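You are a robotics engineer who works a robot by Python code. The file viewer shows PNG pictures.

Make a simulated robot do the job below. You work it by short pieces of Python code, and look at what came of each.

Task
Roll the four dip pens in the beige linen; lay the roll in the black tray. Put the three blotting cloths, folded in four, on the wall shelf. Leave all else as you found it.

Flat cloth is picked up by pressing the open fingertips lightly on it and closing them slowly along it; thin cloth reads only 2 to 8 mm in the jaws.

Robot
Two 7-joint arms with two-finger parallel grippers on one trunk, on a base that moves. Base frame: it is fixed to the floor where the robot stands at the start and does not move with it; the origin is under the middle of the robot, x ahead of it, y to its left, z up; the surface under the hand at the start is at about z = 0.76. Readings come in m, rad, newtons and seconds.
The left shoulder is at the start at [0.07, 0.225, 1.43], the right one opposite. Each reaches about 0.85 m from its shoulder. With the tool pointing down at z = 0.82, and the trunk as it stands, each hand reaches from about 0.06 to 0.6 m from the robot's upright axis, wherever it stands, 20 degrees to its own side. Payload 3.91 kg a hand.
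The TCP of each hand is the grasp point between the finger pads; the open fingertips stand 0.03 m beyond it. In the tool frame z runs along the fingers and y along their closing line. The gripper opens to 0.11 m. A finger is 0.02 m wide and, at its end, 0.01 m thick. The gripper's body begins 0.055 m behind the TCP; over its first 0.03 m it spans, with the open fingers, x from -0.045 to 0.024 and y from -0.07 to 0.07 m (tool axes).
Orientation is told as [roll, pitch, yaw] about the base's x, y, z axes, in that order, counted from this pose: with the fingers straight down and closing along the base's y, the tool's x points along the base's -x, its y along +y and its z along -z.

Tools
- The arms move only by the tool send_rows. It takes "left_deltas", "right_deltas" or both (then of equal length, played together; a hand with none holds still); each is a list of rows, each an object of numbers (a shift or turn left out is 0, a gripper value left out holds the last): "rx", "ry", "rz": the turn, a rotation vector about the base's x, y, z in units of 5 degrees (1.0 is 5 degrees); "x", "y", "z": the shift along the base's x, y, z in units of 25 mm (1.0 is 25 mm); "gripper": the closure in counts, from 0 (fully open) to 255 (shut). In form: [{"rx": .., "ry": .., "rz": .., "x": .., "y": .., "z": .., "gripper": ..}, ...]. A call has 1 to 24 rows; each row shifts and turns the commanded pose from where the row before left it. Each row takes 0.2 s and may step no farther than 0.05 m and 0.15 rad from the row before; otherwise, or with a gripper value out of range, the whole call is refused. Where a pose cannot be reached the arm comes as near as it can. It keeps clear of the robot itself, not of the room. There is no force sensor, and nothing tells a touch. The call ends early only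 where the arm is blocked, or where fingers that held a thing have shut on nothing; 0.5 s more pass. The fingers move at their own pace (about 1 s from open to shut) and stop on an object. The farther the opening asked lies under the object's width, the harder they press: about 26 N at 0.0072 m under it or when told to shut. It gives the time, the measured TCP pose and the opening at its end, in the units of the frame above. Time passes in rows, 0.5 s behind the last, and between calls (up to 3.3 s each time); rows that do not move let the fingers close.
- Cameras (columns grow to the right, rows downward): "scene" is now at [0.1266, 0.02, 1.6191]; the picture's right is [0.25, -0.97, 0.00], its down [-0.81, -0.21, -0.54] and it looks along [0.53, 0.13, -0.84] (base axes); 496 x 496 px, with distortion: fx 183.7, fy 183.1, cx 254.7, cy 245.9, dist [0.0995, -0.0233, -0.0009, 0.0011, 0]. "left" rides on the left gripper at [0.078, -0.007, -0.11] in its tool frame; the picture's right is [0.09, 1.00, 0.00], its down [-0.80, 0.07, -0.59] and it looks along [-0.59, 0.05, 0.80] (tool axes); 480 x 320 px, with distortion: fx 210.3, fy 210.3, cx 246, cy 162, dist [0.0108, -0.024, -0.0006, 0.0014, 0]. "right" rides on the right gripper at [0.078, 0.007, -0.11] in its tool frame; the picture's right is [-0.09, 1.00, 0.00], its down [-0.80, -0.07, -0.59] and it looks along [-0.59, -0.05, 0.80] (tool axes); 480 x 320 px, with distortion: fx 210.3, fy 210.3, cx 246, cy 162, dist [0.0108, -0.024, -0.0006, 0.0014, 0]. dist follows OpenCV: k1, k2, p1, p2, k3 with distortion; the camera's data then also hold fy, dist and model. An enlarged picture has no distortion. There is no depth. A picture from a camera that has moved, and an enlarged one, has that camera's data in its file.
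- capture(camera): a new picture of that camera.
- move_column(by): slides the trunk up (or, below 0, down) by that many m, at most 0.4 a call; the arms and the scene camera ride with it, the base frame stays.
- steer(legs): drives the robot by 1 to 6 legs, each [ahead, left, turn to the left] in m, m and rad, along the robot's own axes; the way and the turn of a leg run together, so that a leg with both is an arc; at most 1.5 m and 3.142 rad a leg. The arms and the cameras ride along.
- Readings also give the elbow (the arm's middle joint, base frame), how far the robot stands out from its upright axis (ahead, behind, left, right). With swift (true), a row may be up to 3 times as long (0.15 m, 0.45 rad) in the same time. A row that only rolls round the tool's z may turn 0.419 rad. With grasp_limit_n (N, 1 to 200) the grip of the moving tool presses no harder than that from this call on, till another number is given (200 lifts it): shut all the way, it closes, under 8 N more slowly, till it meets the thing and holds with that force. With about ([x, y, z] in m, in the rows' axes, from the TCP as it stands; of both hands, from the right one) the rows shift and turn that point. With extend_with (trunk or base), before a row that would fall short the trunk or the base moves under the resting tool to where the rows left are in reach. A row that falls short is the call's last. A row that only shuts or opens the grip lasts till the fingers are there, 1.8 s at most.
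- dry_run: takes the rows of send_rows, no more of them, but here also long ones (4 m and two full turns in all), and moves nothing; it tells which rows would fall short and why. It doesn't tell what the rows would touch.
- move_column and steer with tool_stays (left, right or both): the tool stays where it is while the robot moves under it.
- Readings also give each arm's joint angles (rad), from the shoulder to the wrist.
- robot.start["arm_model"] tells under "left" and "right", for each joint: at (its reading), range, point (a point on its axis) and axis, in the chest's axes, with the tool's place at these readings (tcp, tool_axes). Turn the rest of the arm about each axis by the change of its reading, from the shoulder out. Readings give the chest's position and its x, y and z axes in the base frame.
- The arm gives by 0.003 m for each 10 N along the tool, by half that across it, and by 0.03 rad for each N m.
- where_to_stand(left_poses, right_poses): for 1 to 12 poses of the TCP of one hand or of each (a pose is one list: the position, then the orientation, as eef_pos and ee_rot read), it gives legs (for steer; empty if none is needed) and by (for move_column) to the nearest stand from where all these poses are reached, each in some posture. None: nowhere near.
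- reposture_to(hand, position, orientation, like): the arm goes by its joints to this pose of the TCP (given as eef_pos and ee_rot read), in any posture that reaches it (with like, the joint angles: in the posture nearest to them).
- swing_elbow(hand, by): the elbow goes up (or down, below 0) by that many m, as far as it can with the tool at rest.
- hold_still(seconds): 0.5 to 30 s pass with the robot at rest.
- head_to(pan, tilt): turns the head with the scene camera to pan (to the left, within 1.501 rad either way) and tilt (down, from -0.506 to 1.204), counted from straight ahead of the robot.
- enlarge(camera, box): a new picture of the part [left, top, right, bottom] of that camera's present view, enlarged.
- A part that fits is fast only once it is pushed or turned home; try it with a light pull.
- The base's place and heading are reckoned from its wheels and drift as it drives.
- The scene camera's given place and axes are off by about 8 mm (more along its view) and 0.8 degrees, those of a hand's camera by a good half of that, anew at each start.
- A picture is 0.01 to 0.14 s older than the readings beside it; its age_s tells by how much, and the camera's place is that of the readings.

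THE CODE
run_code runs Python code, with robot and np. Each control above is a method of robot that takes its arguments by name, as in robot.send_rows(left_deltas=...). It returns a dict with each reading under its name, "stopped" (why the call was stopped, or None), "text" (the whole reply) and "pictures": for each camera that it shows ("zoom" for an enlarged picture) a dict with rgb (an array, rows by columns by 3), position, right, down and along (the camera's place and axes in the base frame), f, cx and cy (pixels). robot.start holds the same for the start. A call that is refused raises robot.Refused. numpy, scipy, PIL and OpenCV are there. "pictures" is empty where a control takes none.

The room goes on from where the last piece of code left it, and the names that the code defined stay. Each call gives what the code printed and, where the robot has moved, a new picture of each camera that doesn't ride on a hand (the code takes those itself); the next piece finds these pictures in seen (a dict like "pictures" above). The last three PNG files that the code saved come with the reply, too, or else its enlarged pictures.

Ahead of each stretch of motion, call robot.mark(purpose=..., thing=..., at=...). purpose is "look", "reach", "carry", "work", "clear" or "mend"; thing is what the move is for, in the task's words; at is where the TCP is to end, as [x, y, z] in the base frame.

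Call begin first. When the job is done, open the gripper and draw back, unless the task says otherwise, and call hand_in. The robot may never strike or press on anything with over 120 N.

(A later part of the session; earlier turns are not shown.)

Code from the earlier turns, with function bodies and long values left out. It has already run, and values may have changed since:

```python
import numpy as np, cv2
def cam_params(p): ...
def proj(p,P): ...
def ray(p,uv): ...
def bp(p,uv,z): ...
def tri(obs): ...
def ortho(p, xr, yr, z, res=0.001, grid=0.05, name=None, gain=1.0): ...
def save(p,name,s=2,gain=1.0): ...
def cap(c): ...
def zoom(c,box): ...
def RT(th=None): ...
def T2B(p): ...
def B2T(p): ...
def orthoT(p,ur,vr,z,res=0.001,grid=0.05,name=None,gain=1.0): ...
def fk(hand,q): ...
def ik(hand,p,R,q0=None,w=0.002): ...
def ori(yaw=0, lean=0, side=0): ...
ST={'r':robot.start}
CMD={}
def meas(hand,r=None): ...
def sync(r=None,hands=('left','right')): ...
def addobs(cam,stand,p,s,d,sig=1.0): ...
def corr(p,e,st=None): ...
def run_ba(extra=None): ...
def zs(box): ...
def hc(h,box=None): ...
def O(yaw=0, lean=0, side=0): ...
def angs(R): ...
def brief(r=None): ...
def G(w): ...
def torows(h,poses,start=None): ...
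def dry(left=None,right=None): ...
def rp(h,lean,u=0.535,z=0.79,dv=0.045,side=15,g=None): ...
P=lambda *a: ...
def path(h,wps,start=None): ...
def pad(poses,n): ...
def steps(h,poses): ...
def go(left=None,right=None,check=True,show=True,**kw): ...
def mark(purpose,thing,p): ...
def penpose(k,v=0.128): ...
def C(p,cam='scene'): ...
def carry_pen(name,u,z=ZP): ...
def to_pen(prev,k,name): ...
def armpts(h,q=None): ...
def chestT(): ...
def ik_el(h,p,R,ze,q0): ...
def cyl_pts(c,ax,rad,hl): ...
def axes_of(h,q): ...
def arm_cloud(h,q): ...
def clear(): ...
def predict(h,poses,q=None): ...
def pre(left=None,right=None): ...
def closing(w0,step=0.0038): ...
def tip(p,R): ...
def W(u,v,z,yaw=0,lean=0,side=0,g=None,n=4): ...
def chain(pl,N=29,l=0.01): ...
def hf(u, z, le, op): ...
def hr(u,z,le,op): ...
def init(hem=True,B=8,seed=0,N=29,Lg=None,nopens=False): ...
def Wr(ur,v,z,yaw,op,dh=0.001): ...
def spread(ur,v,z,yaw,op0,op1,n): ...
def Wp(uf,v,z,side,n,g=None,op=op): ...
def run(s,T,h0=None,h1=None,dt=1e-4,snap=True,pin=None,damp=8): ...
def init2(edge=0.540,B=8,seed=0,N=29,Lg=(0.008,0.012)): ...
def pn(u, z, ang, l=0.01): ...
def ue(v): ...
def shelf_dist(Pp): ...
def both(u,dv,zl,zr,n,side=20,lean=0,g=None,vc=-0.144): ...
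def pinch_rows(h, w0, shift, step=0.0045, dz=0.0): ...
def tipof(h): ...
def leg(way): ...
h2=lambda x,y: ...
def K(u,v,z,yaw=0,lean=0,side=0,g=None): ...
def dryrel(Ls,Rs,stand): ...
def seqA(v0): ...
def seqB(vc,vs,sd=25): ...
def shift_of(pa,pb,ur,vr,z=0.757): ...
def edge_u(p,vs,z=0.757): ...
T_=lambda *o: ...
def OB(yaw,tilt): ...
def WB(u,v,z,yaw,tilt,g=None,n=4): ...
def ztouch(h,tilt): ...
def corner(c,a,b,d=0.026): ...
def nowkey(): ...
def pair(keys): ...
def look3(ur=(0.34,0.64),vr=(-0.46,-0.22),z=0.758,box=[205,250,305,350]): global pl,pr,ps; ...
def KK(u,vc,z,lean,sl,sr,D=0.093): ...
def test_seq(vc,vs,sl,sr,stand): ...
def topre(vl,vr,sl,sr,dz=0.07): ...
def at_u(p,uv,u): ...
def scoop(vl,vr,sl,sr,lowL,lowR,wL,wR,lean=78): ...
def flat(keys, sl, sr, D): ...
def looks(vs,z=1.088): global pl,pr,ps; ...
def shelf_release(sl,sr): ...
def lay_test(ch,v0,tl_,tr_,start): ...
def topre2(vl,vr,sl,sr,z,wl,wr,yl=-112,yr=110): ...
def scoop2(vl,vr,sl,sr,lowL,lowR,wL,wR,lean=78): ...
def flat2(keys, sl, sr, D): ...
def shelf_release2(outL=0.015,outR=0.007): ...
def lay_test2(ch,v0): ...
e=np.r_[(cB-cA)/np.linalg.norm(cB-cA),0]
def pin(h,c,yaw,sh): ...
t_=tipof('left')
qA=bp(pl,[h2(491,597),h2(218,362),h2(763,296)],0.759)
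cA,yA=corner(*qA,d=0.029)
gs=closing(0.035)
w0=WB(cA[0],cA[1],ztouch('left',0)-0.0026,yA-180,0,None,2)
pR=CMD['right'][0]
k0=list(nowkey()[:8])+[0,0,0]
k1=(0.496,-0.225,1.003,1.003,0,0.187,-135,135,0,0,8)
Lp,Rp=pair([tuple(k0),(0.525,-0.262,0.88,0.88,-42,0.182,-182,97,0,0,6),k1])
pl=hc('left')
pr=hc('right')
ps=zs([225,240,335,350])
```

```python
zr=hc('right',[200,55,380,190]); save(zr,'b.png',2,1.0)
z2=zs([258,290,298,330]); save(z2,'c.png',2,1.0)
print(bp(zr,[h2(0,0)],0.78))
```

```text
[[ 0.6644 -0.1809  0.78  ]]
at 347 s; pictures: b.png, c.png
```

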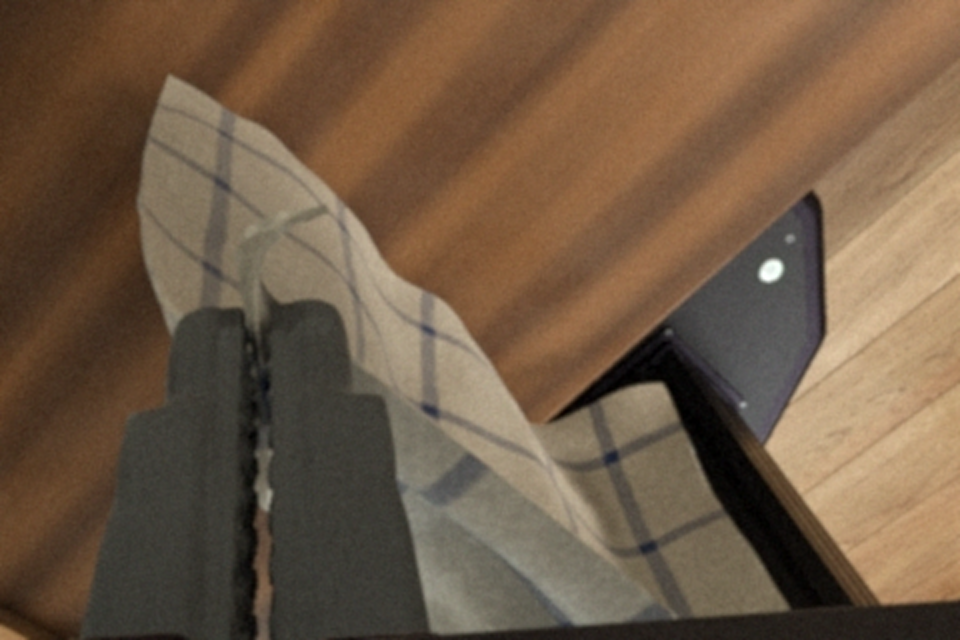

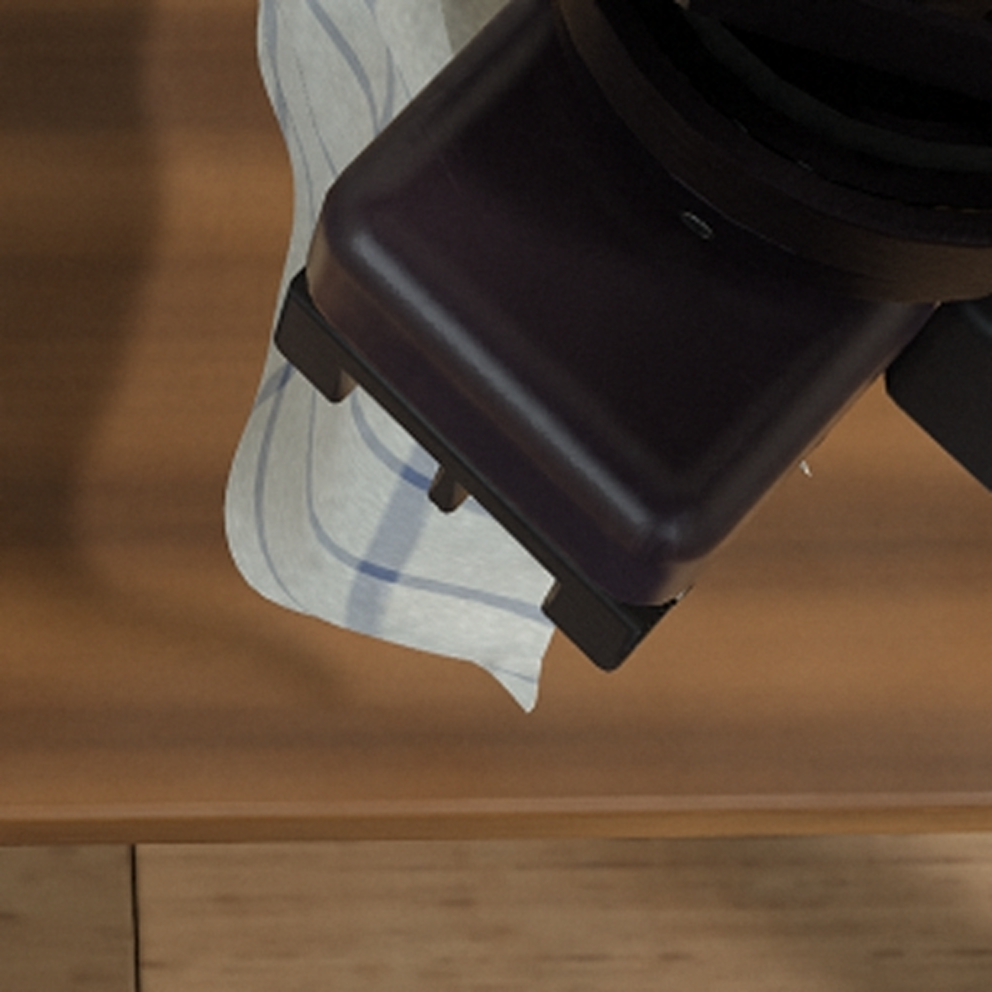

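```python
k3=(0.495,-0.062,0.867,0.867,0,0.191,-135,135,0,0,5)
Lp,Rp=pair([k1,(0.495,-0.205,0.965,0.965,0,0.191,-135,135,0,0,3),(0.495,-0.133,0.918,0.918,0,0.191,-135,135,0,0,4),k3])
print(steps('left',Lp),steps('right',Rp)); pre(Lp,Rp)
mark('work','white blotting cloth',Lp[-1][0])
go(Lp,Rp)
look3(vr=(-0.26,-0.02))
```

```text
(np.float64(0.02382377202309862), np.float64(0.0)) (np.float64(0.02382377202309862), np.float64(0.0))
left min shelf 0.238 maxerr 0.0 qend [ 1.26  0.34 -2.09  1.9  -1.06 -0.47  0.74] min j6 -0.47
right min shelf 0.066 maxerr 0.0 qend [ 1.18 -0.09 -1.79  0.92 -1.2  -0.2   0.23] min j6 -0.22
every row is in reach
left p [ 0.4015 -0.0604  0.8968] ori [-135.3    0.4   -0. ] open 0.0023 err [ 2.   1.6 -0.2] q [ 1.28  0.32 -2.1   1.9  -1.04 -0.47  0.74]
right p [ 0.5904 -0.0598  0.8964] ori [135.1   0.   -0.2] open 0.0026 err [-0.1  2.2 -0.6] q [ 1.22 -0.11 -1.88  0.94 -1.16 -0.13  0.28]
t 349.5 stopped None chest [ 0.1232 -0.1129  1.3859]
at 349 s; pictures: scene, c.png, a.png, b.png
```

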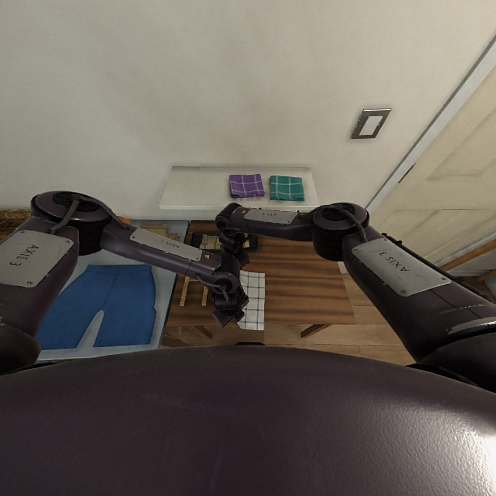

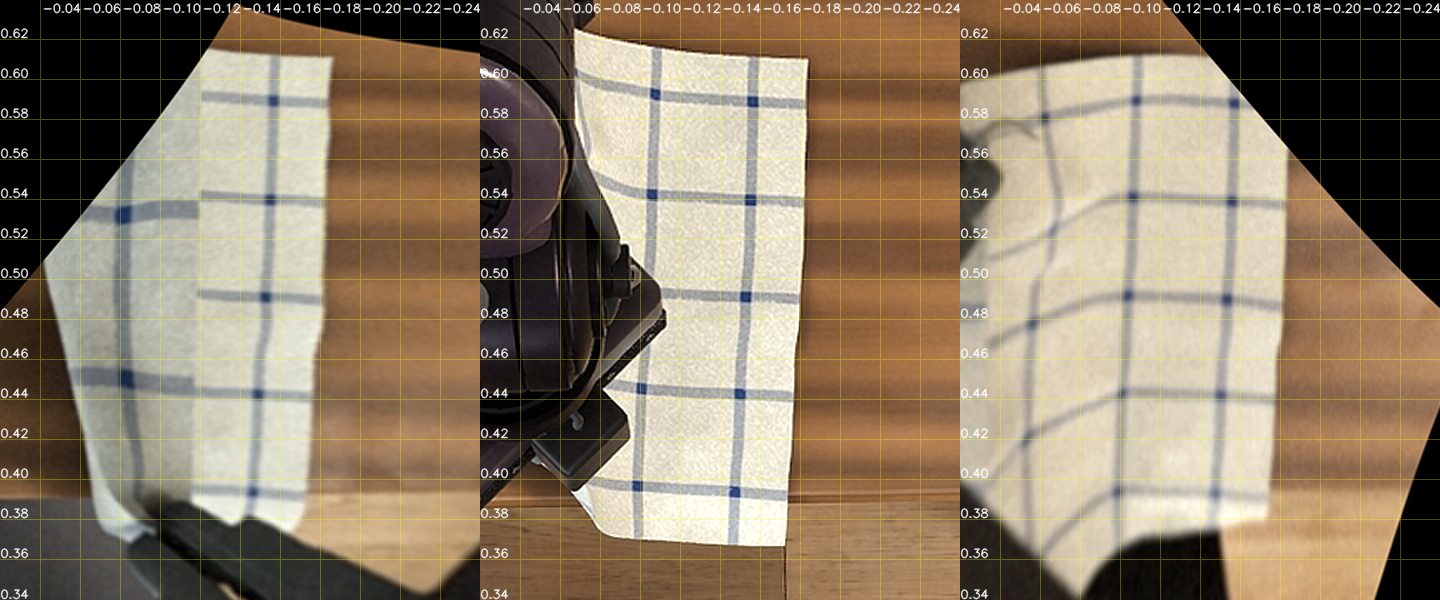

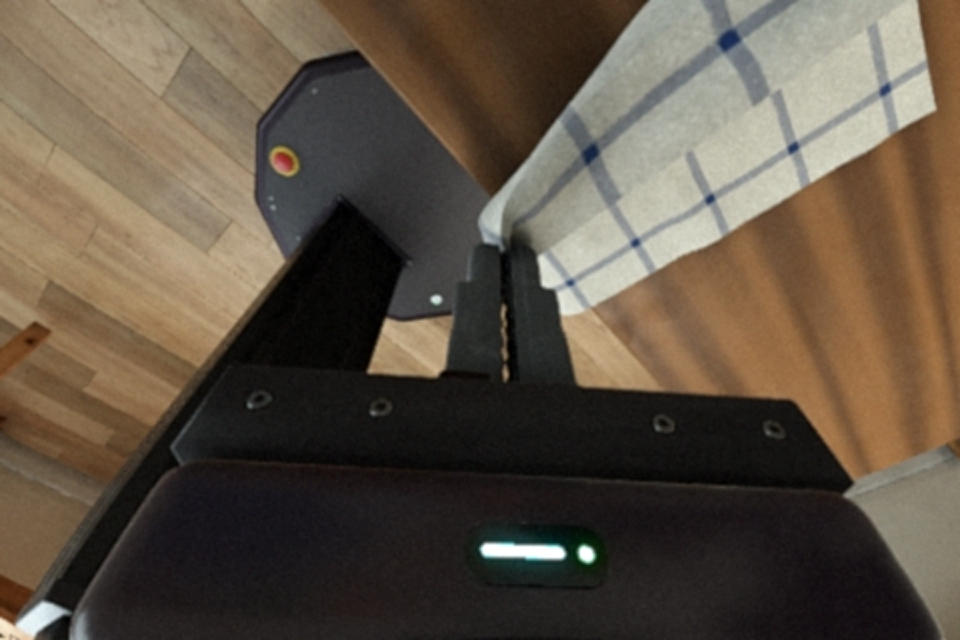

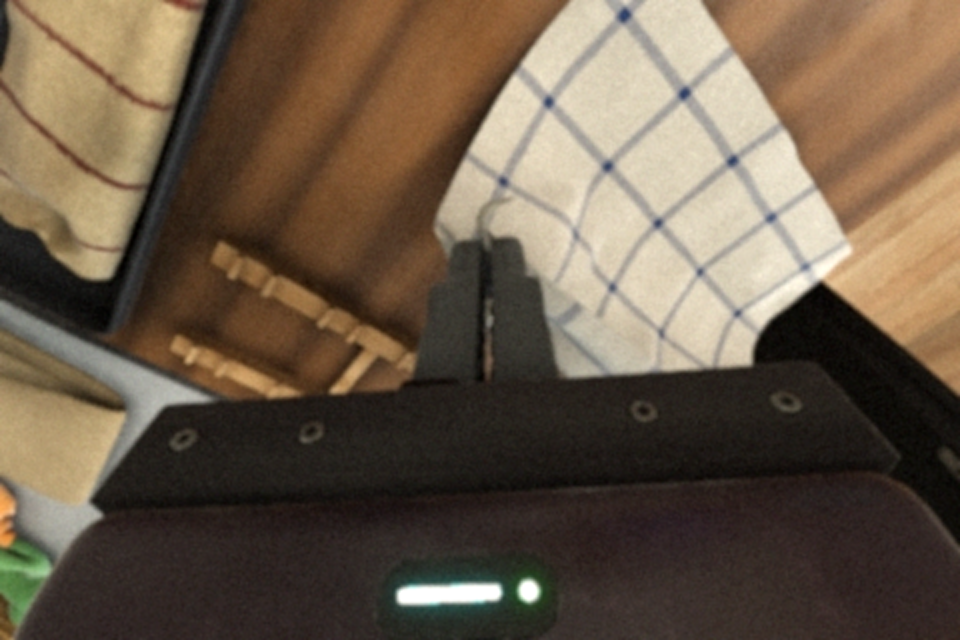

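```python
k5=(0.488,-0.164,0.766,0.768,-2.8,0.191,-138,132,0,0,3)
Lp,Rp=pair([k3,(0.493,-0.092,0.855,0.855,-1,0.191,-136,134,0,0,2),(0.490,-0.134,0.82,0.821,-2,0.191,-137,133,0,0,3),k5])
print(steps('left',Lp),steps('right',Rp)); pre(Lp,Rp)
mark('work','white blotting cloth',Lp[-1][0])
go(Lp,Rp)
look3(vr=(-0.26,-0.02))
```

```text
(np.float64(0.025515233436527153), np.float64(0.010495561042398396)) (np.float64(0.025651687856745528), np.float64(0.01049556104239849))
left min shelf 0.233 maxerr 0.0 qend [ 1.03 -0.06 -2.16  1.35 -0.92 -0.41  0.6 ] min j6 -0.46
right min shelf 0.062 maxerr 0.0 qend [ 1.08  0.11 -1.98  0.94 -0.92 -0.15  0.15] min j6 -0.17
every row is in reach
left p [ 0.3947 -0.1588  0.796 ] ori [-138.3    0.1    0.1] open 0.0023 err [2.1 0.5 0. ] q [ 1.03 -0.05 -2.16  1.35 -0.92 -0.42  0.59]
right p [ 0.5832 -0.1673  0.7972] ori [132.2  -0.5   0.1] open 0.0026 err [-0.1  1.4 -0.8] q [ 1.07  0.1  -1.96  0.92 -0.93 -0.15  0.13]
t 351.5 stopped None chest [ 0.1228 -0.1146  1.3853]
at 352 s; pictures: scene, c.png, a.png, b.png
```

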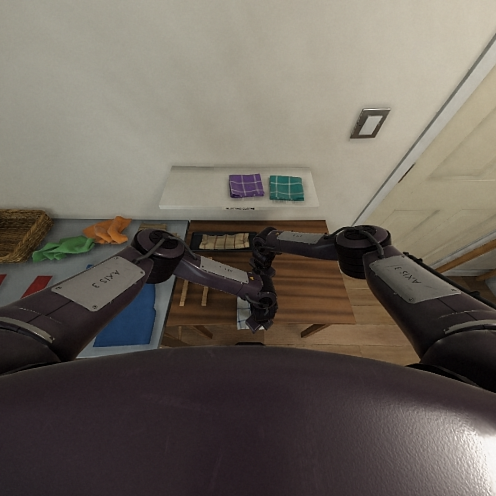

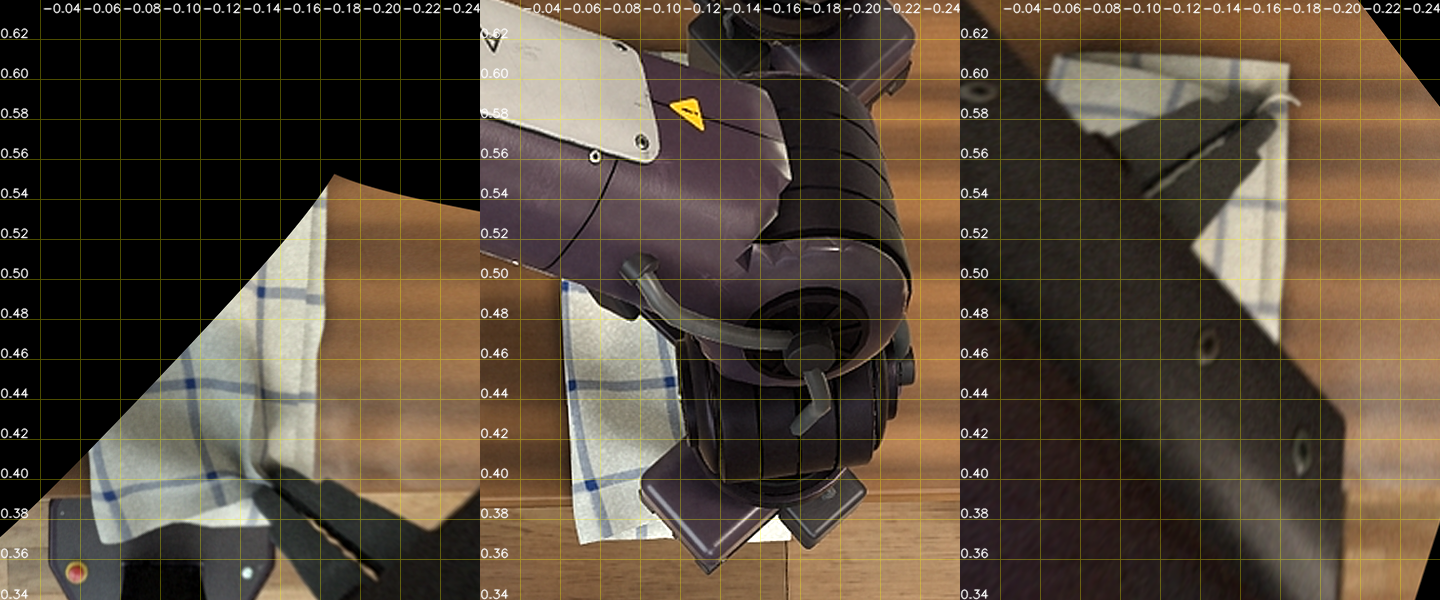

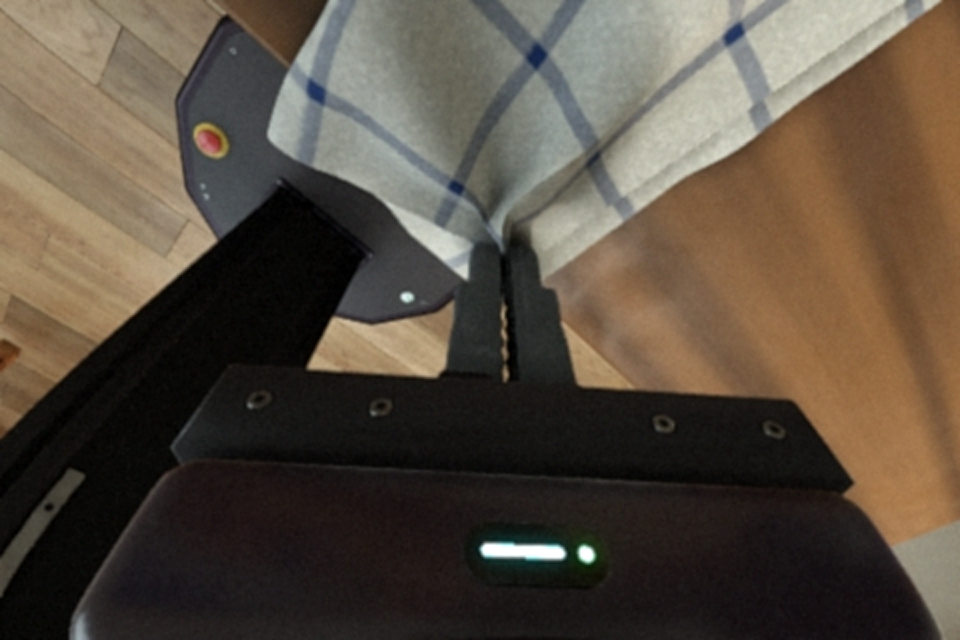

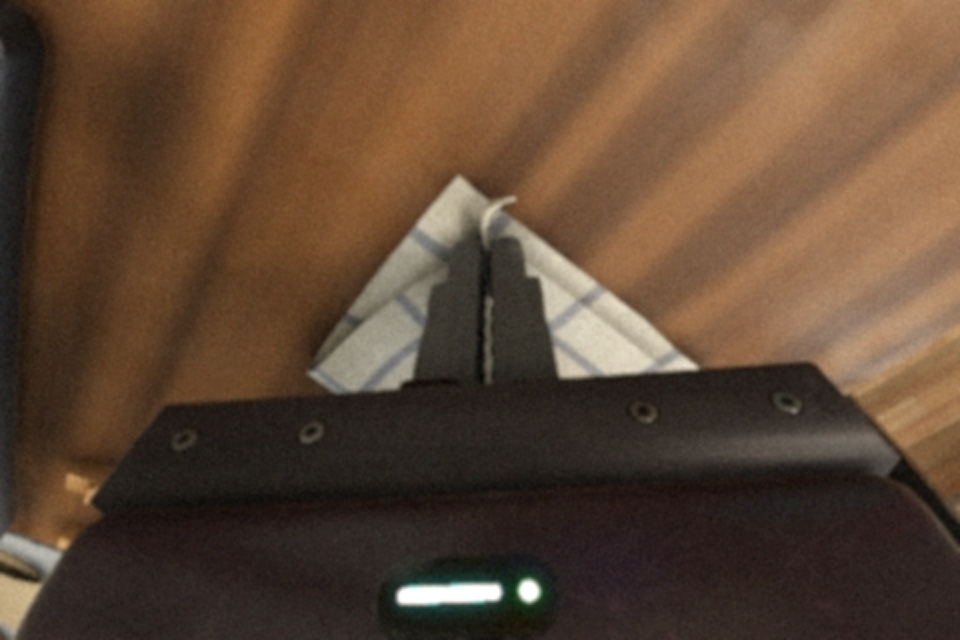

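```python
def topre3(vl,vr,sl,sr,z,wl,wr,yl=-112,yr=110):
    nd=np.array([0,-0.004,0])
    Lp=path('left',[(CMD['left'][0]+nd,None,[None,G(0.033),None,None],4),(CMD['left'][0]+nd+[0,0,0.03],None,None,2),W(0.355,vl-0.03,0.815,yl,38,-sl*0.6,None,8),W(0.343,vl+0.006,z,-90,78,-sl,[None]*6+[G(wl),None,None],9)])
    Rp=path('right',[(CMD['right'][0]+nd,None,[None,G(0.034),None,None],4),(CMD['right'][0]+nd+[0,0,0.035],None,None,2),W(0.455,vr-0.07,0.845,yr,38,sr*0.8,None,8),W(0.343,vr-0.006,z,90,78,sr,[None]*7+[G(wr),None],9)])
    return Lp,Rp
Lp,Rp=topre3(-0.076,-0.162,26,24,0.807,0.066,0.066)
print(steps('left',Lp),steps('right',Rp)); pre(Lp,Rp)
mark('reach','white blotting cloth',Lp[-1][0]-[0,0,0.06])
go(Lp,Rp)
pl0=hc('left'); pr0=hc('right')
r=robot.move_column(by=-0.06); sync(r); brief()
pl=hc('left'); pr=hc('right'); ps=zs([220,260,290,340]); save(ps,'c.png',2,1.0)
zl=hc('left',[215,70,315,185]); save(zl,'a.png',2,1.2); zr=hc('right',[180,70,290,185]); save(zr,'b.png',2,1.0)
```

```text
(np.float64(0.01580156514167197), np.float64(0.13218583058267167)) (np.float64(0.027532871841635137), np.float64(0.12874183640004663))
left min shelf 0.235 maxerr 0.0 qend [-0.08  0.36 -1.84  1.01  1.44  0.14 -0.63] min j6 -1.19
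right min shelf 0.061 maxerr 0.0 qend [-0.1   0.37 -1.81  1.03  1.44  0.15 -0.65] min j6 -0.71
every row is in reach
left p [ 0.3174 -0.0566  0.8123] ori [-90.6  77.5 -26.2] open 0.0663 err [ 0.7  0.3 -0.3] q [-0.16  0.39 -1.66  1.08  1.31  0.27 -0.72]
right p [ 0.317  -0.1794  0.8125] ori [90.1 77.8 24. ] open 0.0655 err [ 0.8  0.8 -0.2] q [-0.13  0.38 -1.73  1.04  1.38  0.2  -0.68]
t 359.4 stopped None chest [ 0.1179 -0.1139  1.3855]
left p [ 0.3172 -0.0569  0.7524] ori [-90.6  78.  -26.1] open 0.0663 err [0. 0. 0.] q [-0.17  0.39 -1.64  1.06  1.32  0.29 -0.72]
right p [ 0.3176 -0.1798  0.753 ] ori [90.2 77.9 23.9] open 0.0655 err [0. 0. 0.] q [-0.13  0.38 -1.73  1.04  1.39  0.2  -0.67]
t 360.8 stopped None chest [ 0.1179 -0.1139  1.3259]
at 361 s; pictures: scene, c.png, a.png, b.png
```

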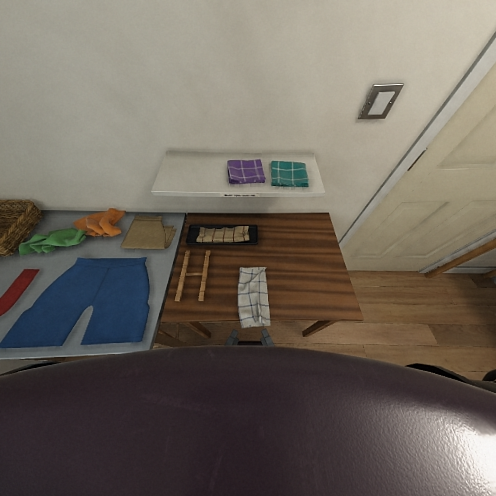

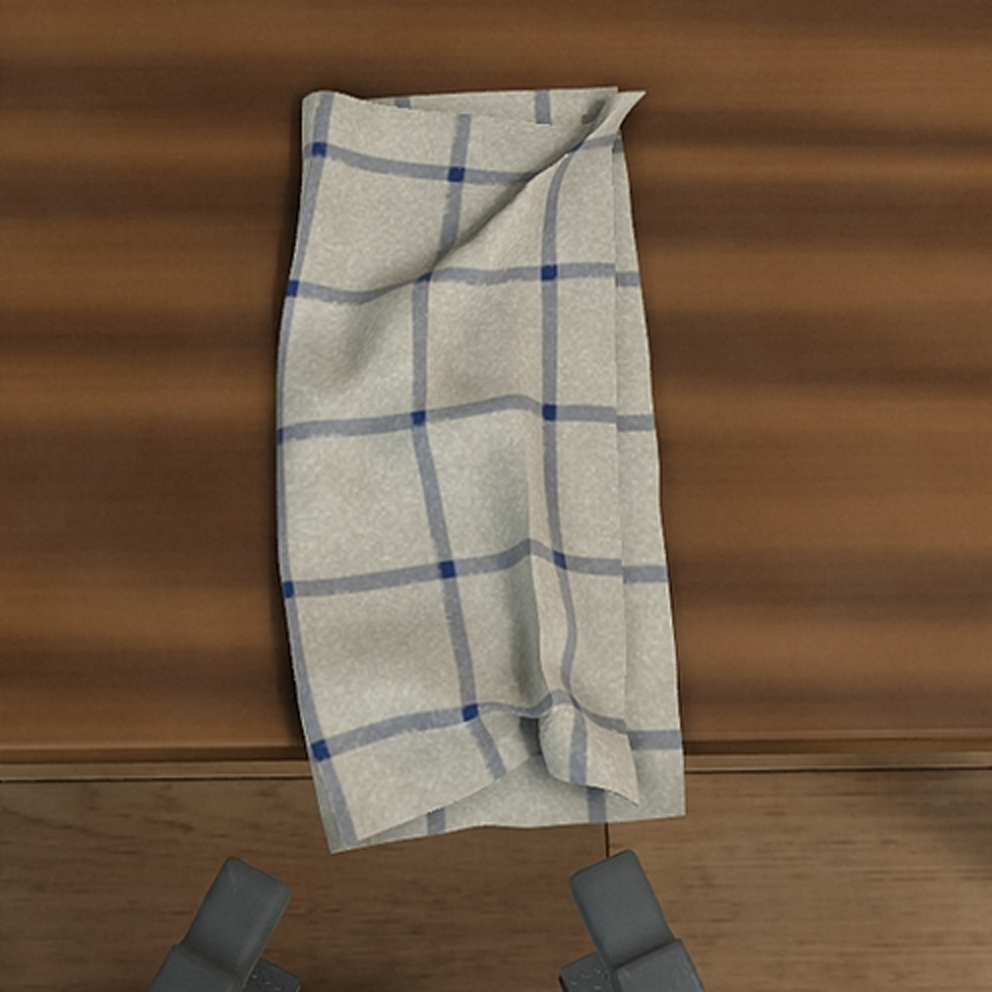

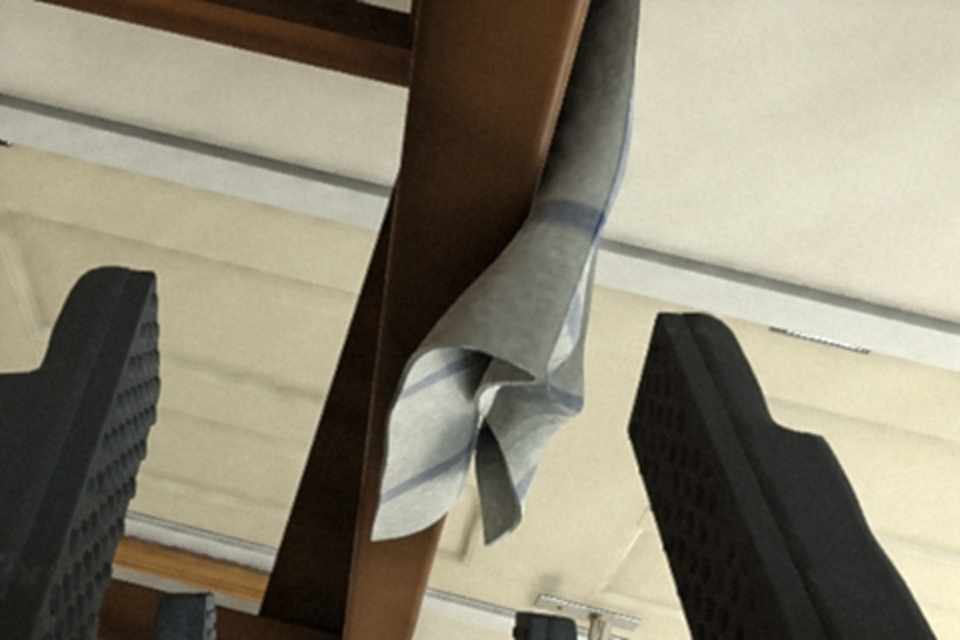

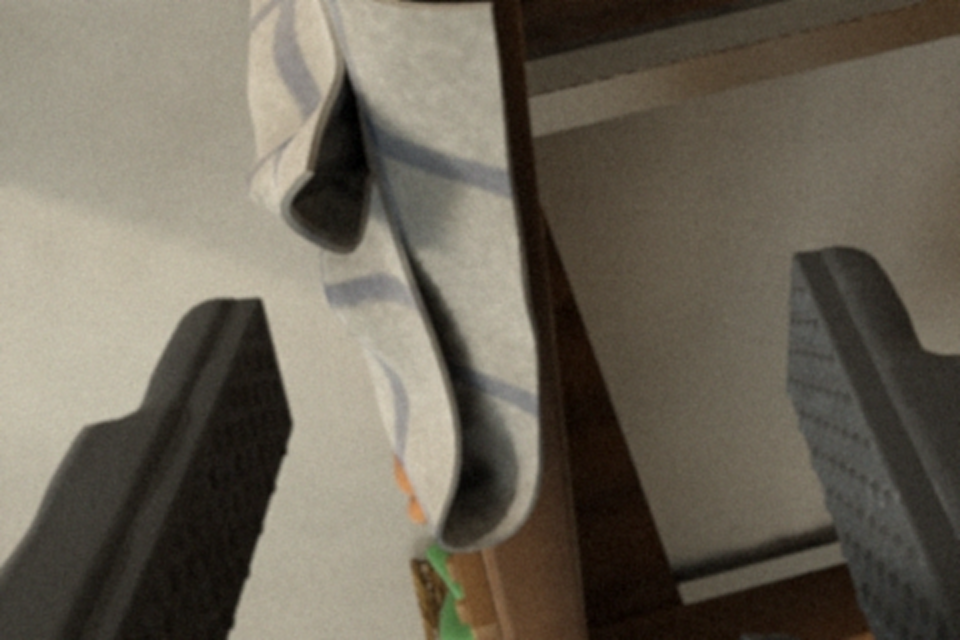

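```python
zr=hc('right',[180,40,300,185]); save(zr,'b.png',2,1.0)
print('upper corner',T_((zl,(486,544)),(ps,(638,805))))
print('lower corner',T_((zl,(372,540)),(ps,(685,815))))
print('crease',T_((zl,(533,380)),(ps,(357,843))), T_((zl,(430,348)),(ps,(332,852))))
print('pleat top',T_((zl,(580,408)),(ps,(560,698))))
print('edge',bp(ps,[h2(250,744),h2(720,742)],0.756).round(4))
```

```text
upper corner (array([ 0.3734, -0.1792,  0.7694]), [0.001569997292995312, 0.0015699972929952904])
lower corner (array([ 0.3751, -0.1955,  0.743 ]), [0.0015800536681509908, 0.0015800536681510112])
crease (array([ 0.3629, -0.0967,  0.7665]), [0.0013162615633343728, 0.001316261563334332]) (array([ 0.3615, -0.0897,  0.7494]), [0.0005317365097032326, 0.0005317365097032008])
pleat top (array([ 0.4005, -0.156 ,  0.7818]), [0.001355520396526146, 0.001355520396526187])
edge [[ 0.3911 -0.0638  0.756 ]
 [ 0.3922 -0.2065  0.756 ]]
at 361 s; pictures: b.png
```

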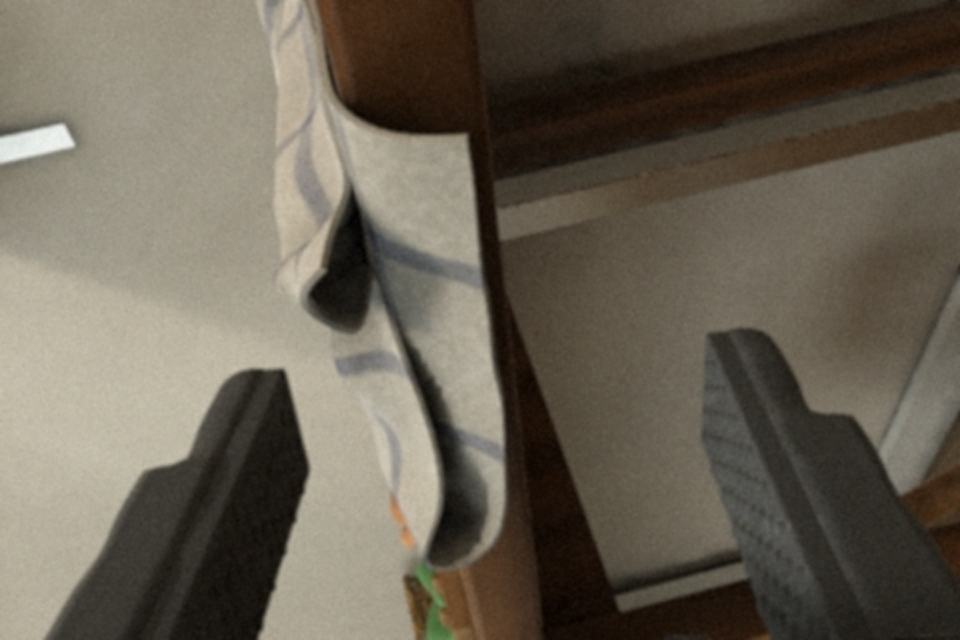

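```python
Lp,Rp=scoop2(-0.101,-0.175,26,24,[(0.380,0.722),(0.380,0.730),(0.379,0.738),(0.378,0.749)],[(0.383,0.725),(0.383,0.731),(0.381,0.739),(0.380,0.751)],0.066,0.066)
print(steps('left',Lp),steps('right',Rp)); pre(Lp,Rp)
mark('reach','white blotting cloth',Lp[-1][0])
go(Lp,Rp)
zl=hc('left',[195,50,325,160]); save(zl,'a.png',2,1.2); zr=hc('right',[180,60,310,180]); save(zr,'b.png',2,1.0); ps=zs([225,305,285,350]); save(ps,'c.png',2,1.0)
```

```text
(np.float64(0.02580497746413122), np.float64(0.0047008119086913505)) (np.float64(0.022550365388507635), np.float64(0.0017321766713088052))
left min shelf 0.51 maxerr 0.0 qend [-0.09  0.38 -1.65  1.17  1.24  0.21 -0.79] min j6 0.19
right min shelf 0.509 maxerr 0.0 qend [-0.04  0.47 -1.74  1.2   1.33  0.15 -0.72] min j6 0.13
every row is in reach
left p [ 0.3542 -0.0878  0.7669] ori [-89.7  78.1 -25.9] open 0.0255 err [-0.2  0.  -0.4] q [-0.13  0.38 -1.59  1.17  1.21  0.25 -0.81]
right p [ 0.3559 -0.1875  0.7688] ori [89.8 78.2 23.9] open 0.0257 err [ 0.  -0.3 -0.6] q [-0.15  0.48 -1.55  1.23  1.21  0.28 -0.78]
t 363.2 stopped None chest [ 0.1179 -0.1141  1.3262]
at 363 s; pictures: scene, a.png, b.png, c.png
```

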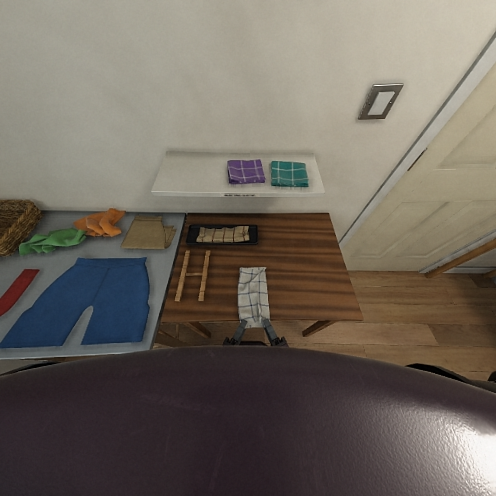

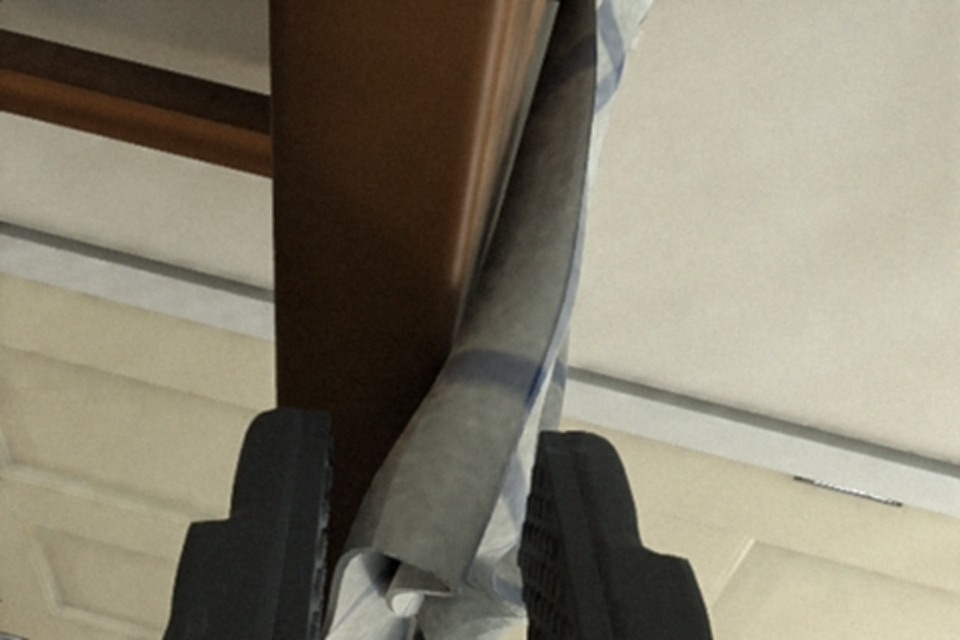

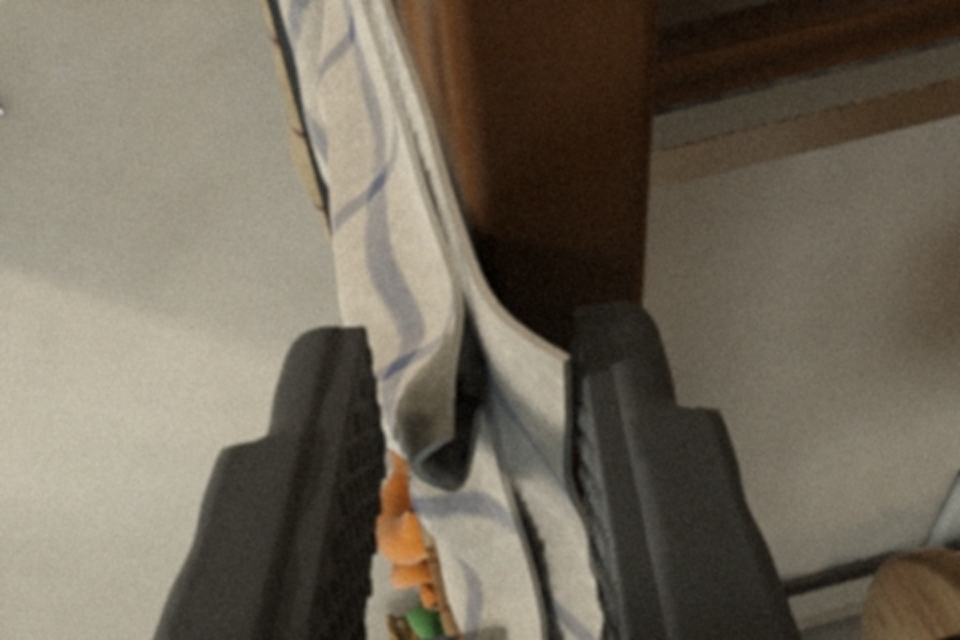

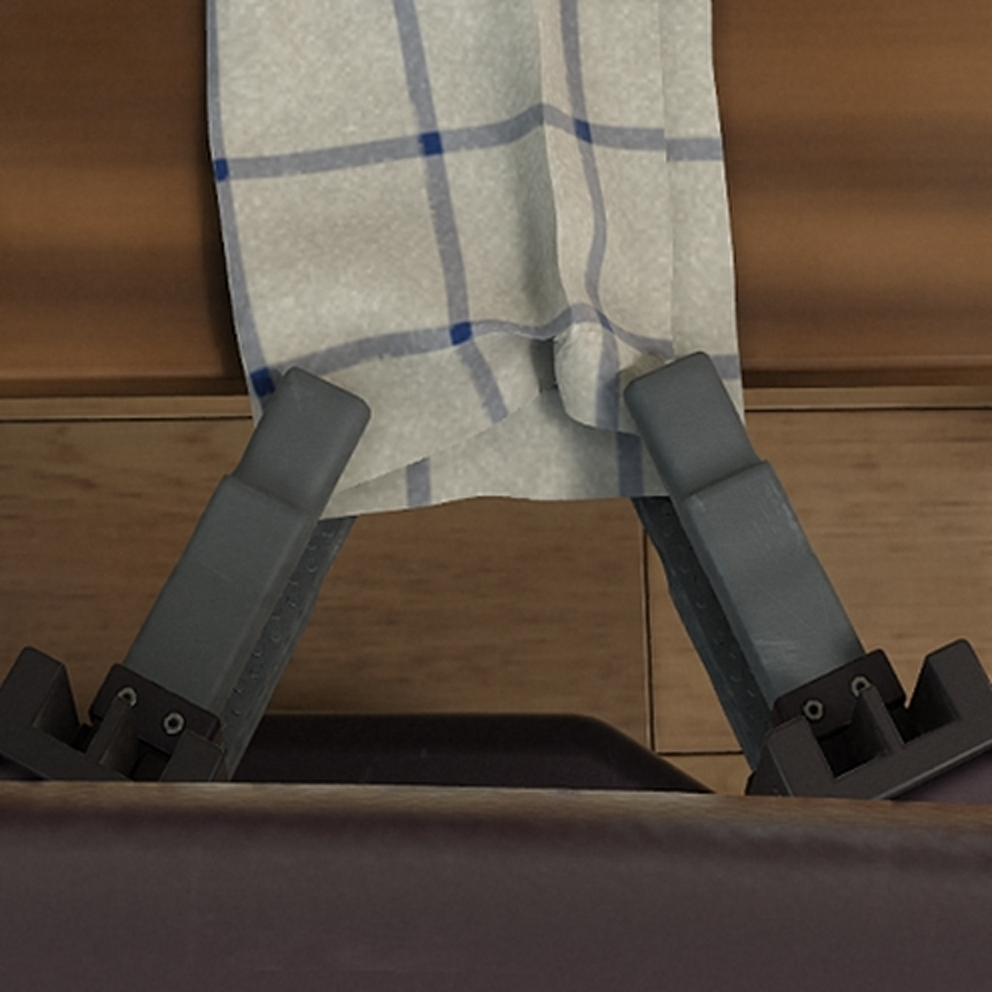

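```python
Lp=path('left',[W(0.381,-0.101,0.762,-90,78,-26,[G(0.016),255,None],3)])
Rp=path('right',[W(0.383,-0.175,0.763,90,78,24,[G(0.016),255,None],3)])
go(Lp,Rp)
assert min(ST['r']['left_opening'],ST['r']['right_opening'])>0.001
ps=zs([225,305,285,350]); save(ps,'a.png',2,1.0)
f0=(0.382,-0.138,0.7625,78,-0.002,0)
f1=(0.595,-0.10,0.98,45,0.002,6)
La,Ra=flat([f0,(0.392,-0.138,0.798,75,-0.001,2),(0.455,-0.132,0.87,62,0,3),f1],26,24,0.075)
print(steps('left',La),steps('right',Ra)); pre(La,Ra)
mark('carry','white blotting cloth',La[-1][0])
go(La,Ra)
r=robot.move_column(by=0.11); sync(r); brief()
pl=hc('left'); pr=hc('right'); ps=zs([200,200,300,320]); save(pr,'b.png',2,1.0); save(ps,'c.png',2,1.1)
a=tipof('left');b=tipof('right')
f2=((a[0]+b[0])/2,(a[1]+b[1])/2,(a[2]+b[2])/2,45,0.002,0)
vs=0.078
f3=(0.888,vs,1.203,45,0.002,3)
Lb,Rb=flat([f2,(0.65,0.01,1.245,45,0.002,6),(0.712,vs-0.003,1.29,45,0.002,4),(0.795,vs,1.288,45,0.002,4),(0.847,vs,1.256,45,0.002,3),f3],26,24,0.075)
print(steps('left',Lb),steps('right',Rb)); pre(Lb,Rb)
```

```text
left p [ 0.3542 -0.0883  0.7672] ori [-89.6  78.3 -25.8] open 0.0029 err [-0.4 -0.4 -0.4] q [-0.13  0.38 -1.59  1.17  1.21  0.25 -0.81]
right p [ 0.3559 -0.1872  0.7681] ori [89.8 78.2 23.9] open 0.0026 err [-0.3 -0.  -0.6] q [-0.15  0.48 -1.55  1.23  1.21  0.28 -0.78]
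t 364.8 stopped None chest [ 0.1181 -0.114   1.3262]
(np.float64(0.04114892090711715), np.float64(0.08726668977182739)) (np.float64(0.04109195778255985), np.float64(0.08726668977182737))
left min shelf 0.2 maxerr 0.0 qend [ 0.5   0.96 -1.08  2.17 -0.32 -0.71  0.02] min j6 -0.73
right min shelf 0.204 maxerr 0.0 qend [ 0.42  0.79 -0.99  2.14 -0.34 -0.86 -0.07] min j6 -0.86
every row is in reach
left p [ 0.5779 -0.0492  0.997 ] ori [-89.7  44.9 -25.8] open 0.0026 err [ 1.3  0.2 -1.4] q [ 0.51  0.96 -1.09  2.18 -0.31 -0.72  0.03]
right p [ 0.576  -0.1489  0.9996] ori [89.9 45.  24. ] open 0.0026 err [ 1.1  0.8 -0.5] q [ 0.45  0.82 -1.03  2.15 -0.32 -0.86 -0.06]
t 367.4 stopped None chest [ 0.1218 -0.1135  1.326 ]
left p [ 0.5779 -0.0497  1.1065] ori [-89.6  44.9 -25.8] open 0.0026 err [0. 0. 0.] q [ 0.52  0.97 -1.1   2.18 -0.3  -0.72  0.03]
right p [ 0.5762 -0.1495  1.1078] ori [89.9 45.  24.1] open 0.0026 err [0. 0. 0.] q [ 0.46  0.82 -1.04  2.15 -0.32 -0.85 -0.06]
t 369.3 stopped None chest [ 0.122  -0.1137  1.4355]
(np.float64(0.04453485853069025), np.float64(0.008708061037451269)) (np.float64(0.04453485853069025), np.float64(0.0013470338135002677))
left min shelf 0.192 maxerr 0.0 qend [ 1.19  0.7  -0.96  1.03 -0.91 -0.04 -0.12] min j6 -0.71
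right min shelf 0.196 maxerr 0.0 qend [ 1.3  -0.19 -0.99  0.57 -0.63 -0.51 -0.1 ] min j6 -1.11
every row is in reach
at 370 s; pictures: scene, a.png, b.png, c.png
```

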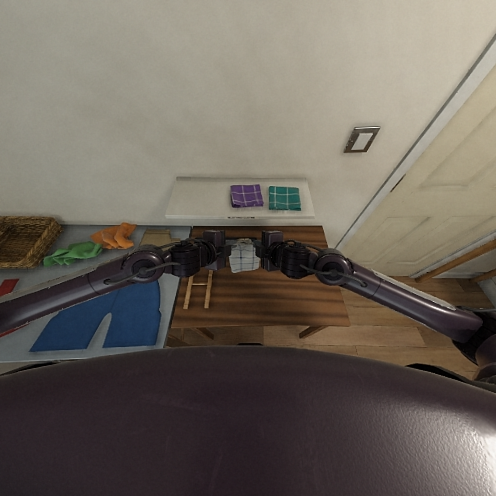

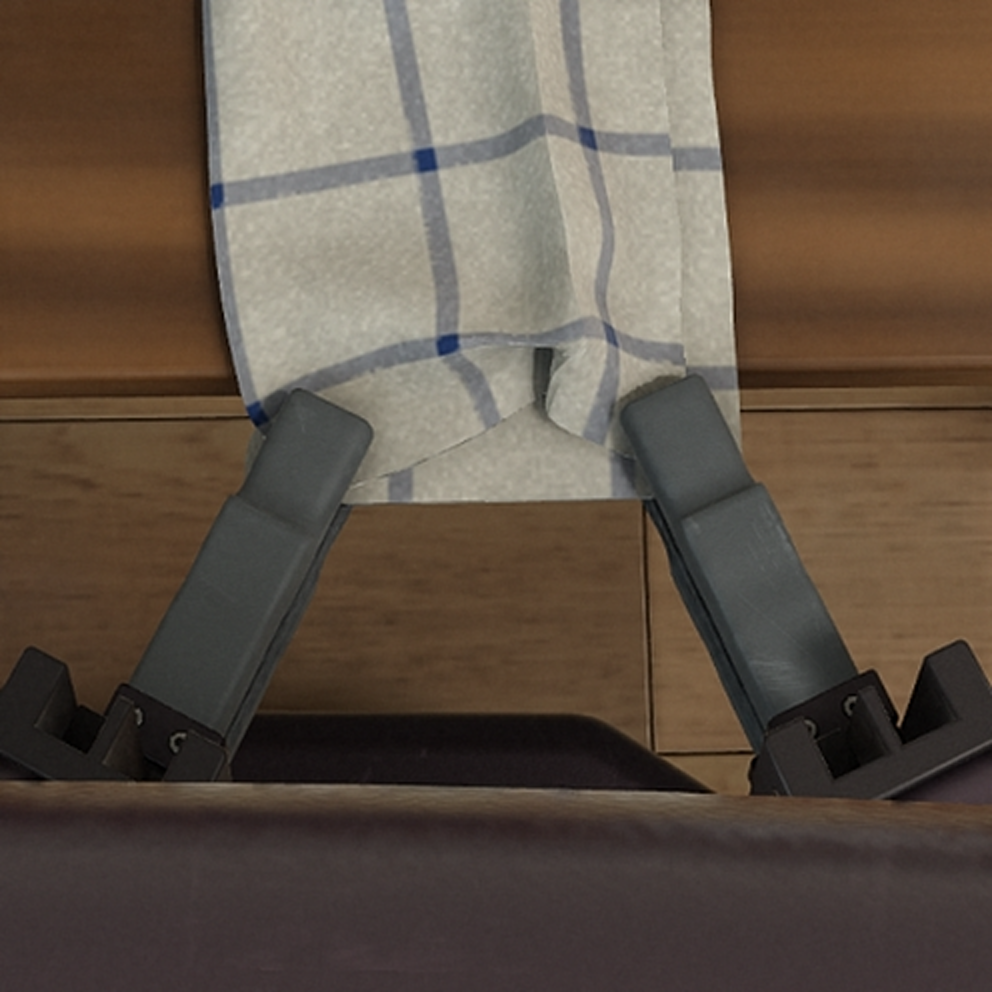

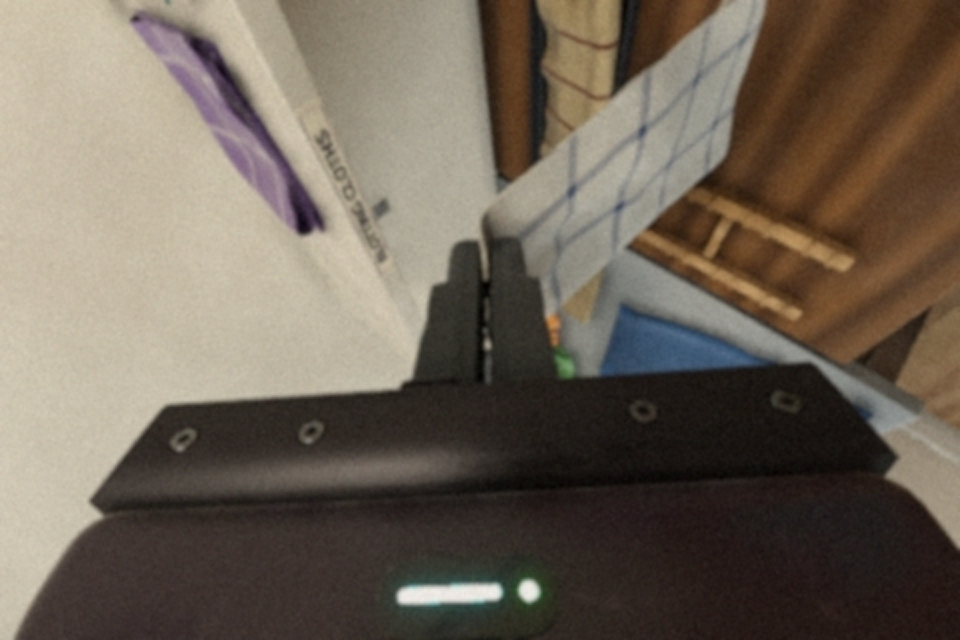

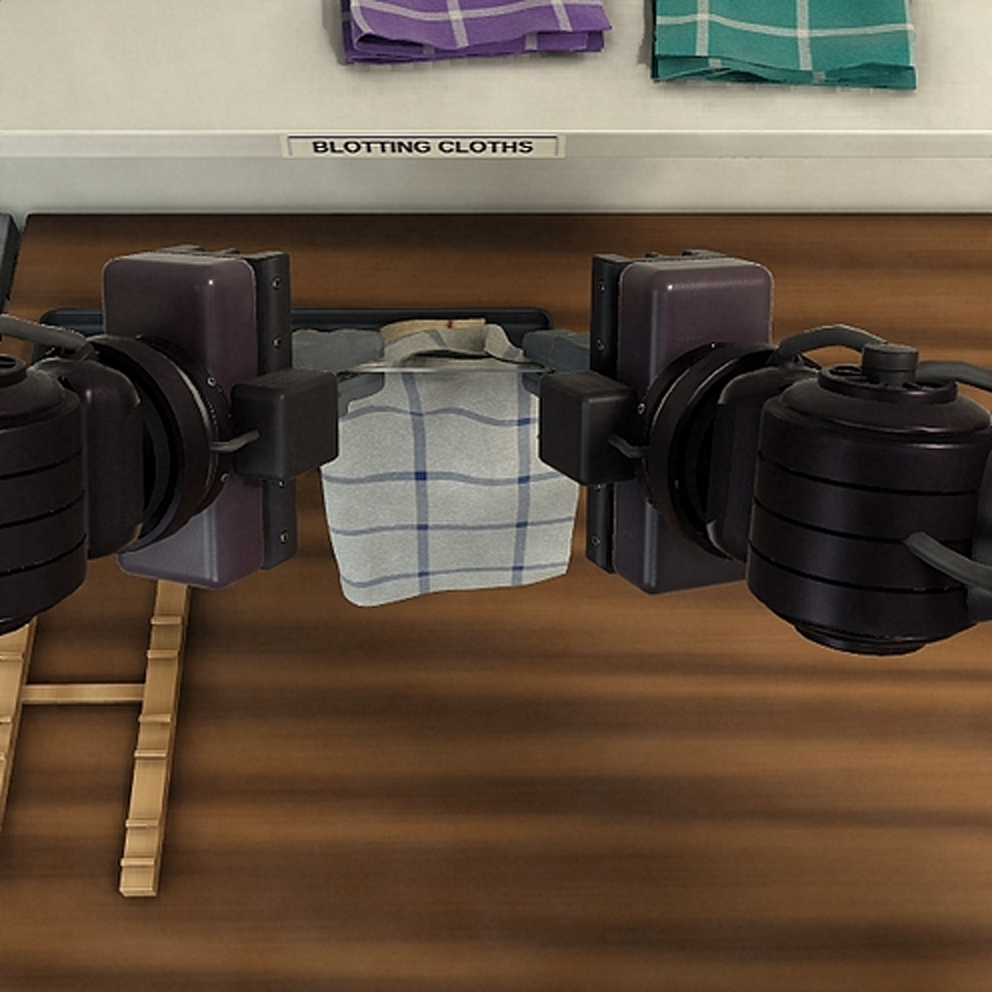

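```python
mark('carry','white blotting cloth',Lb[-1][0])
go(Lb,Rb)
looks(vs)
```

```text
left p [0.8682 0.1283 1.2229] ori [-90.   45.3 -26.4] open 0.0026 err [-1.4 -0.4  1.5] q [ 1.16  0.7  -0.9   1.06 -0.92 -0.08 -0.13]
right p [0.8663 0.0282 1.2243] ori [90.1 45.  24. ] open 0.0026 err [-1.6 -0.1  1.2] q [ 1.31 -0.15 -1.08  0.63 -0.65 -0.48  0.02]
t 375.6 stopped None chest [ 0.1249 -0.1116  1.4362]
at 376 s; pictures: scene, a.png, b.png, c.png
```

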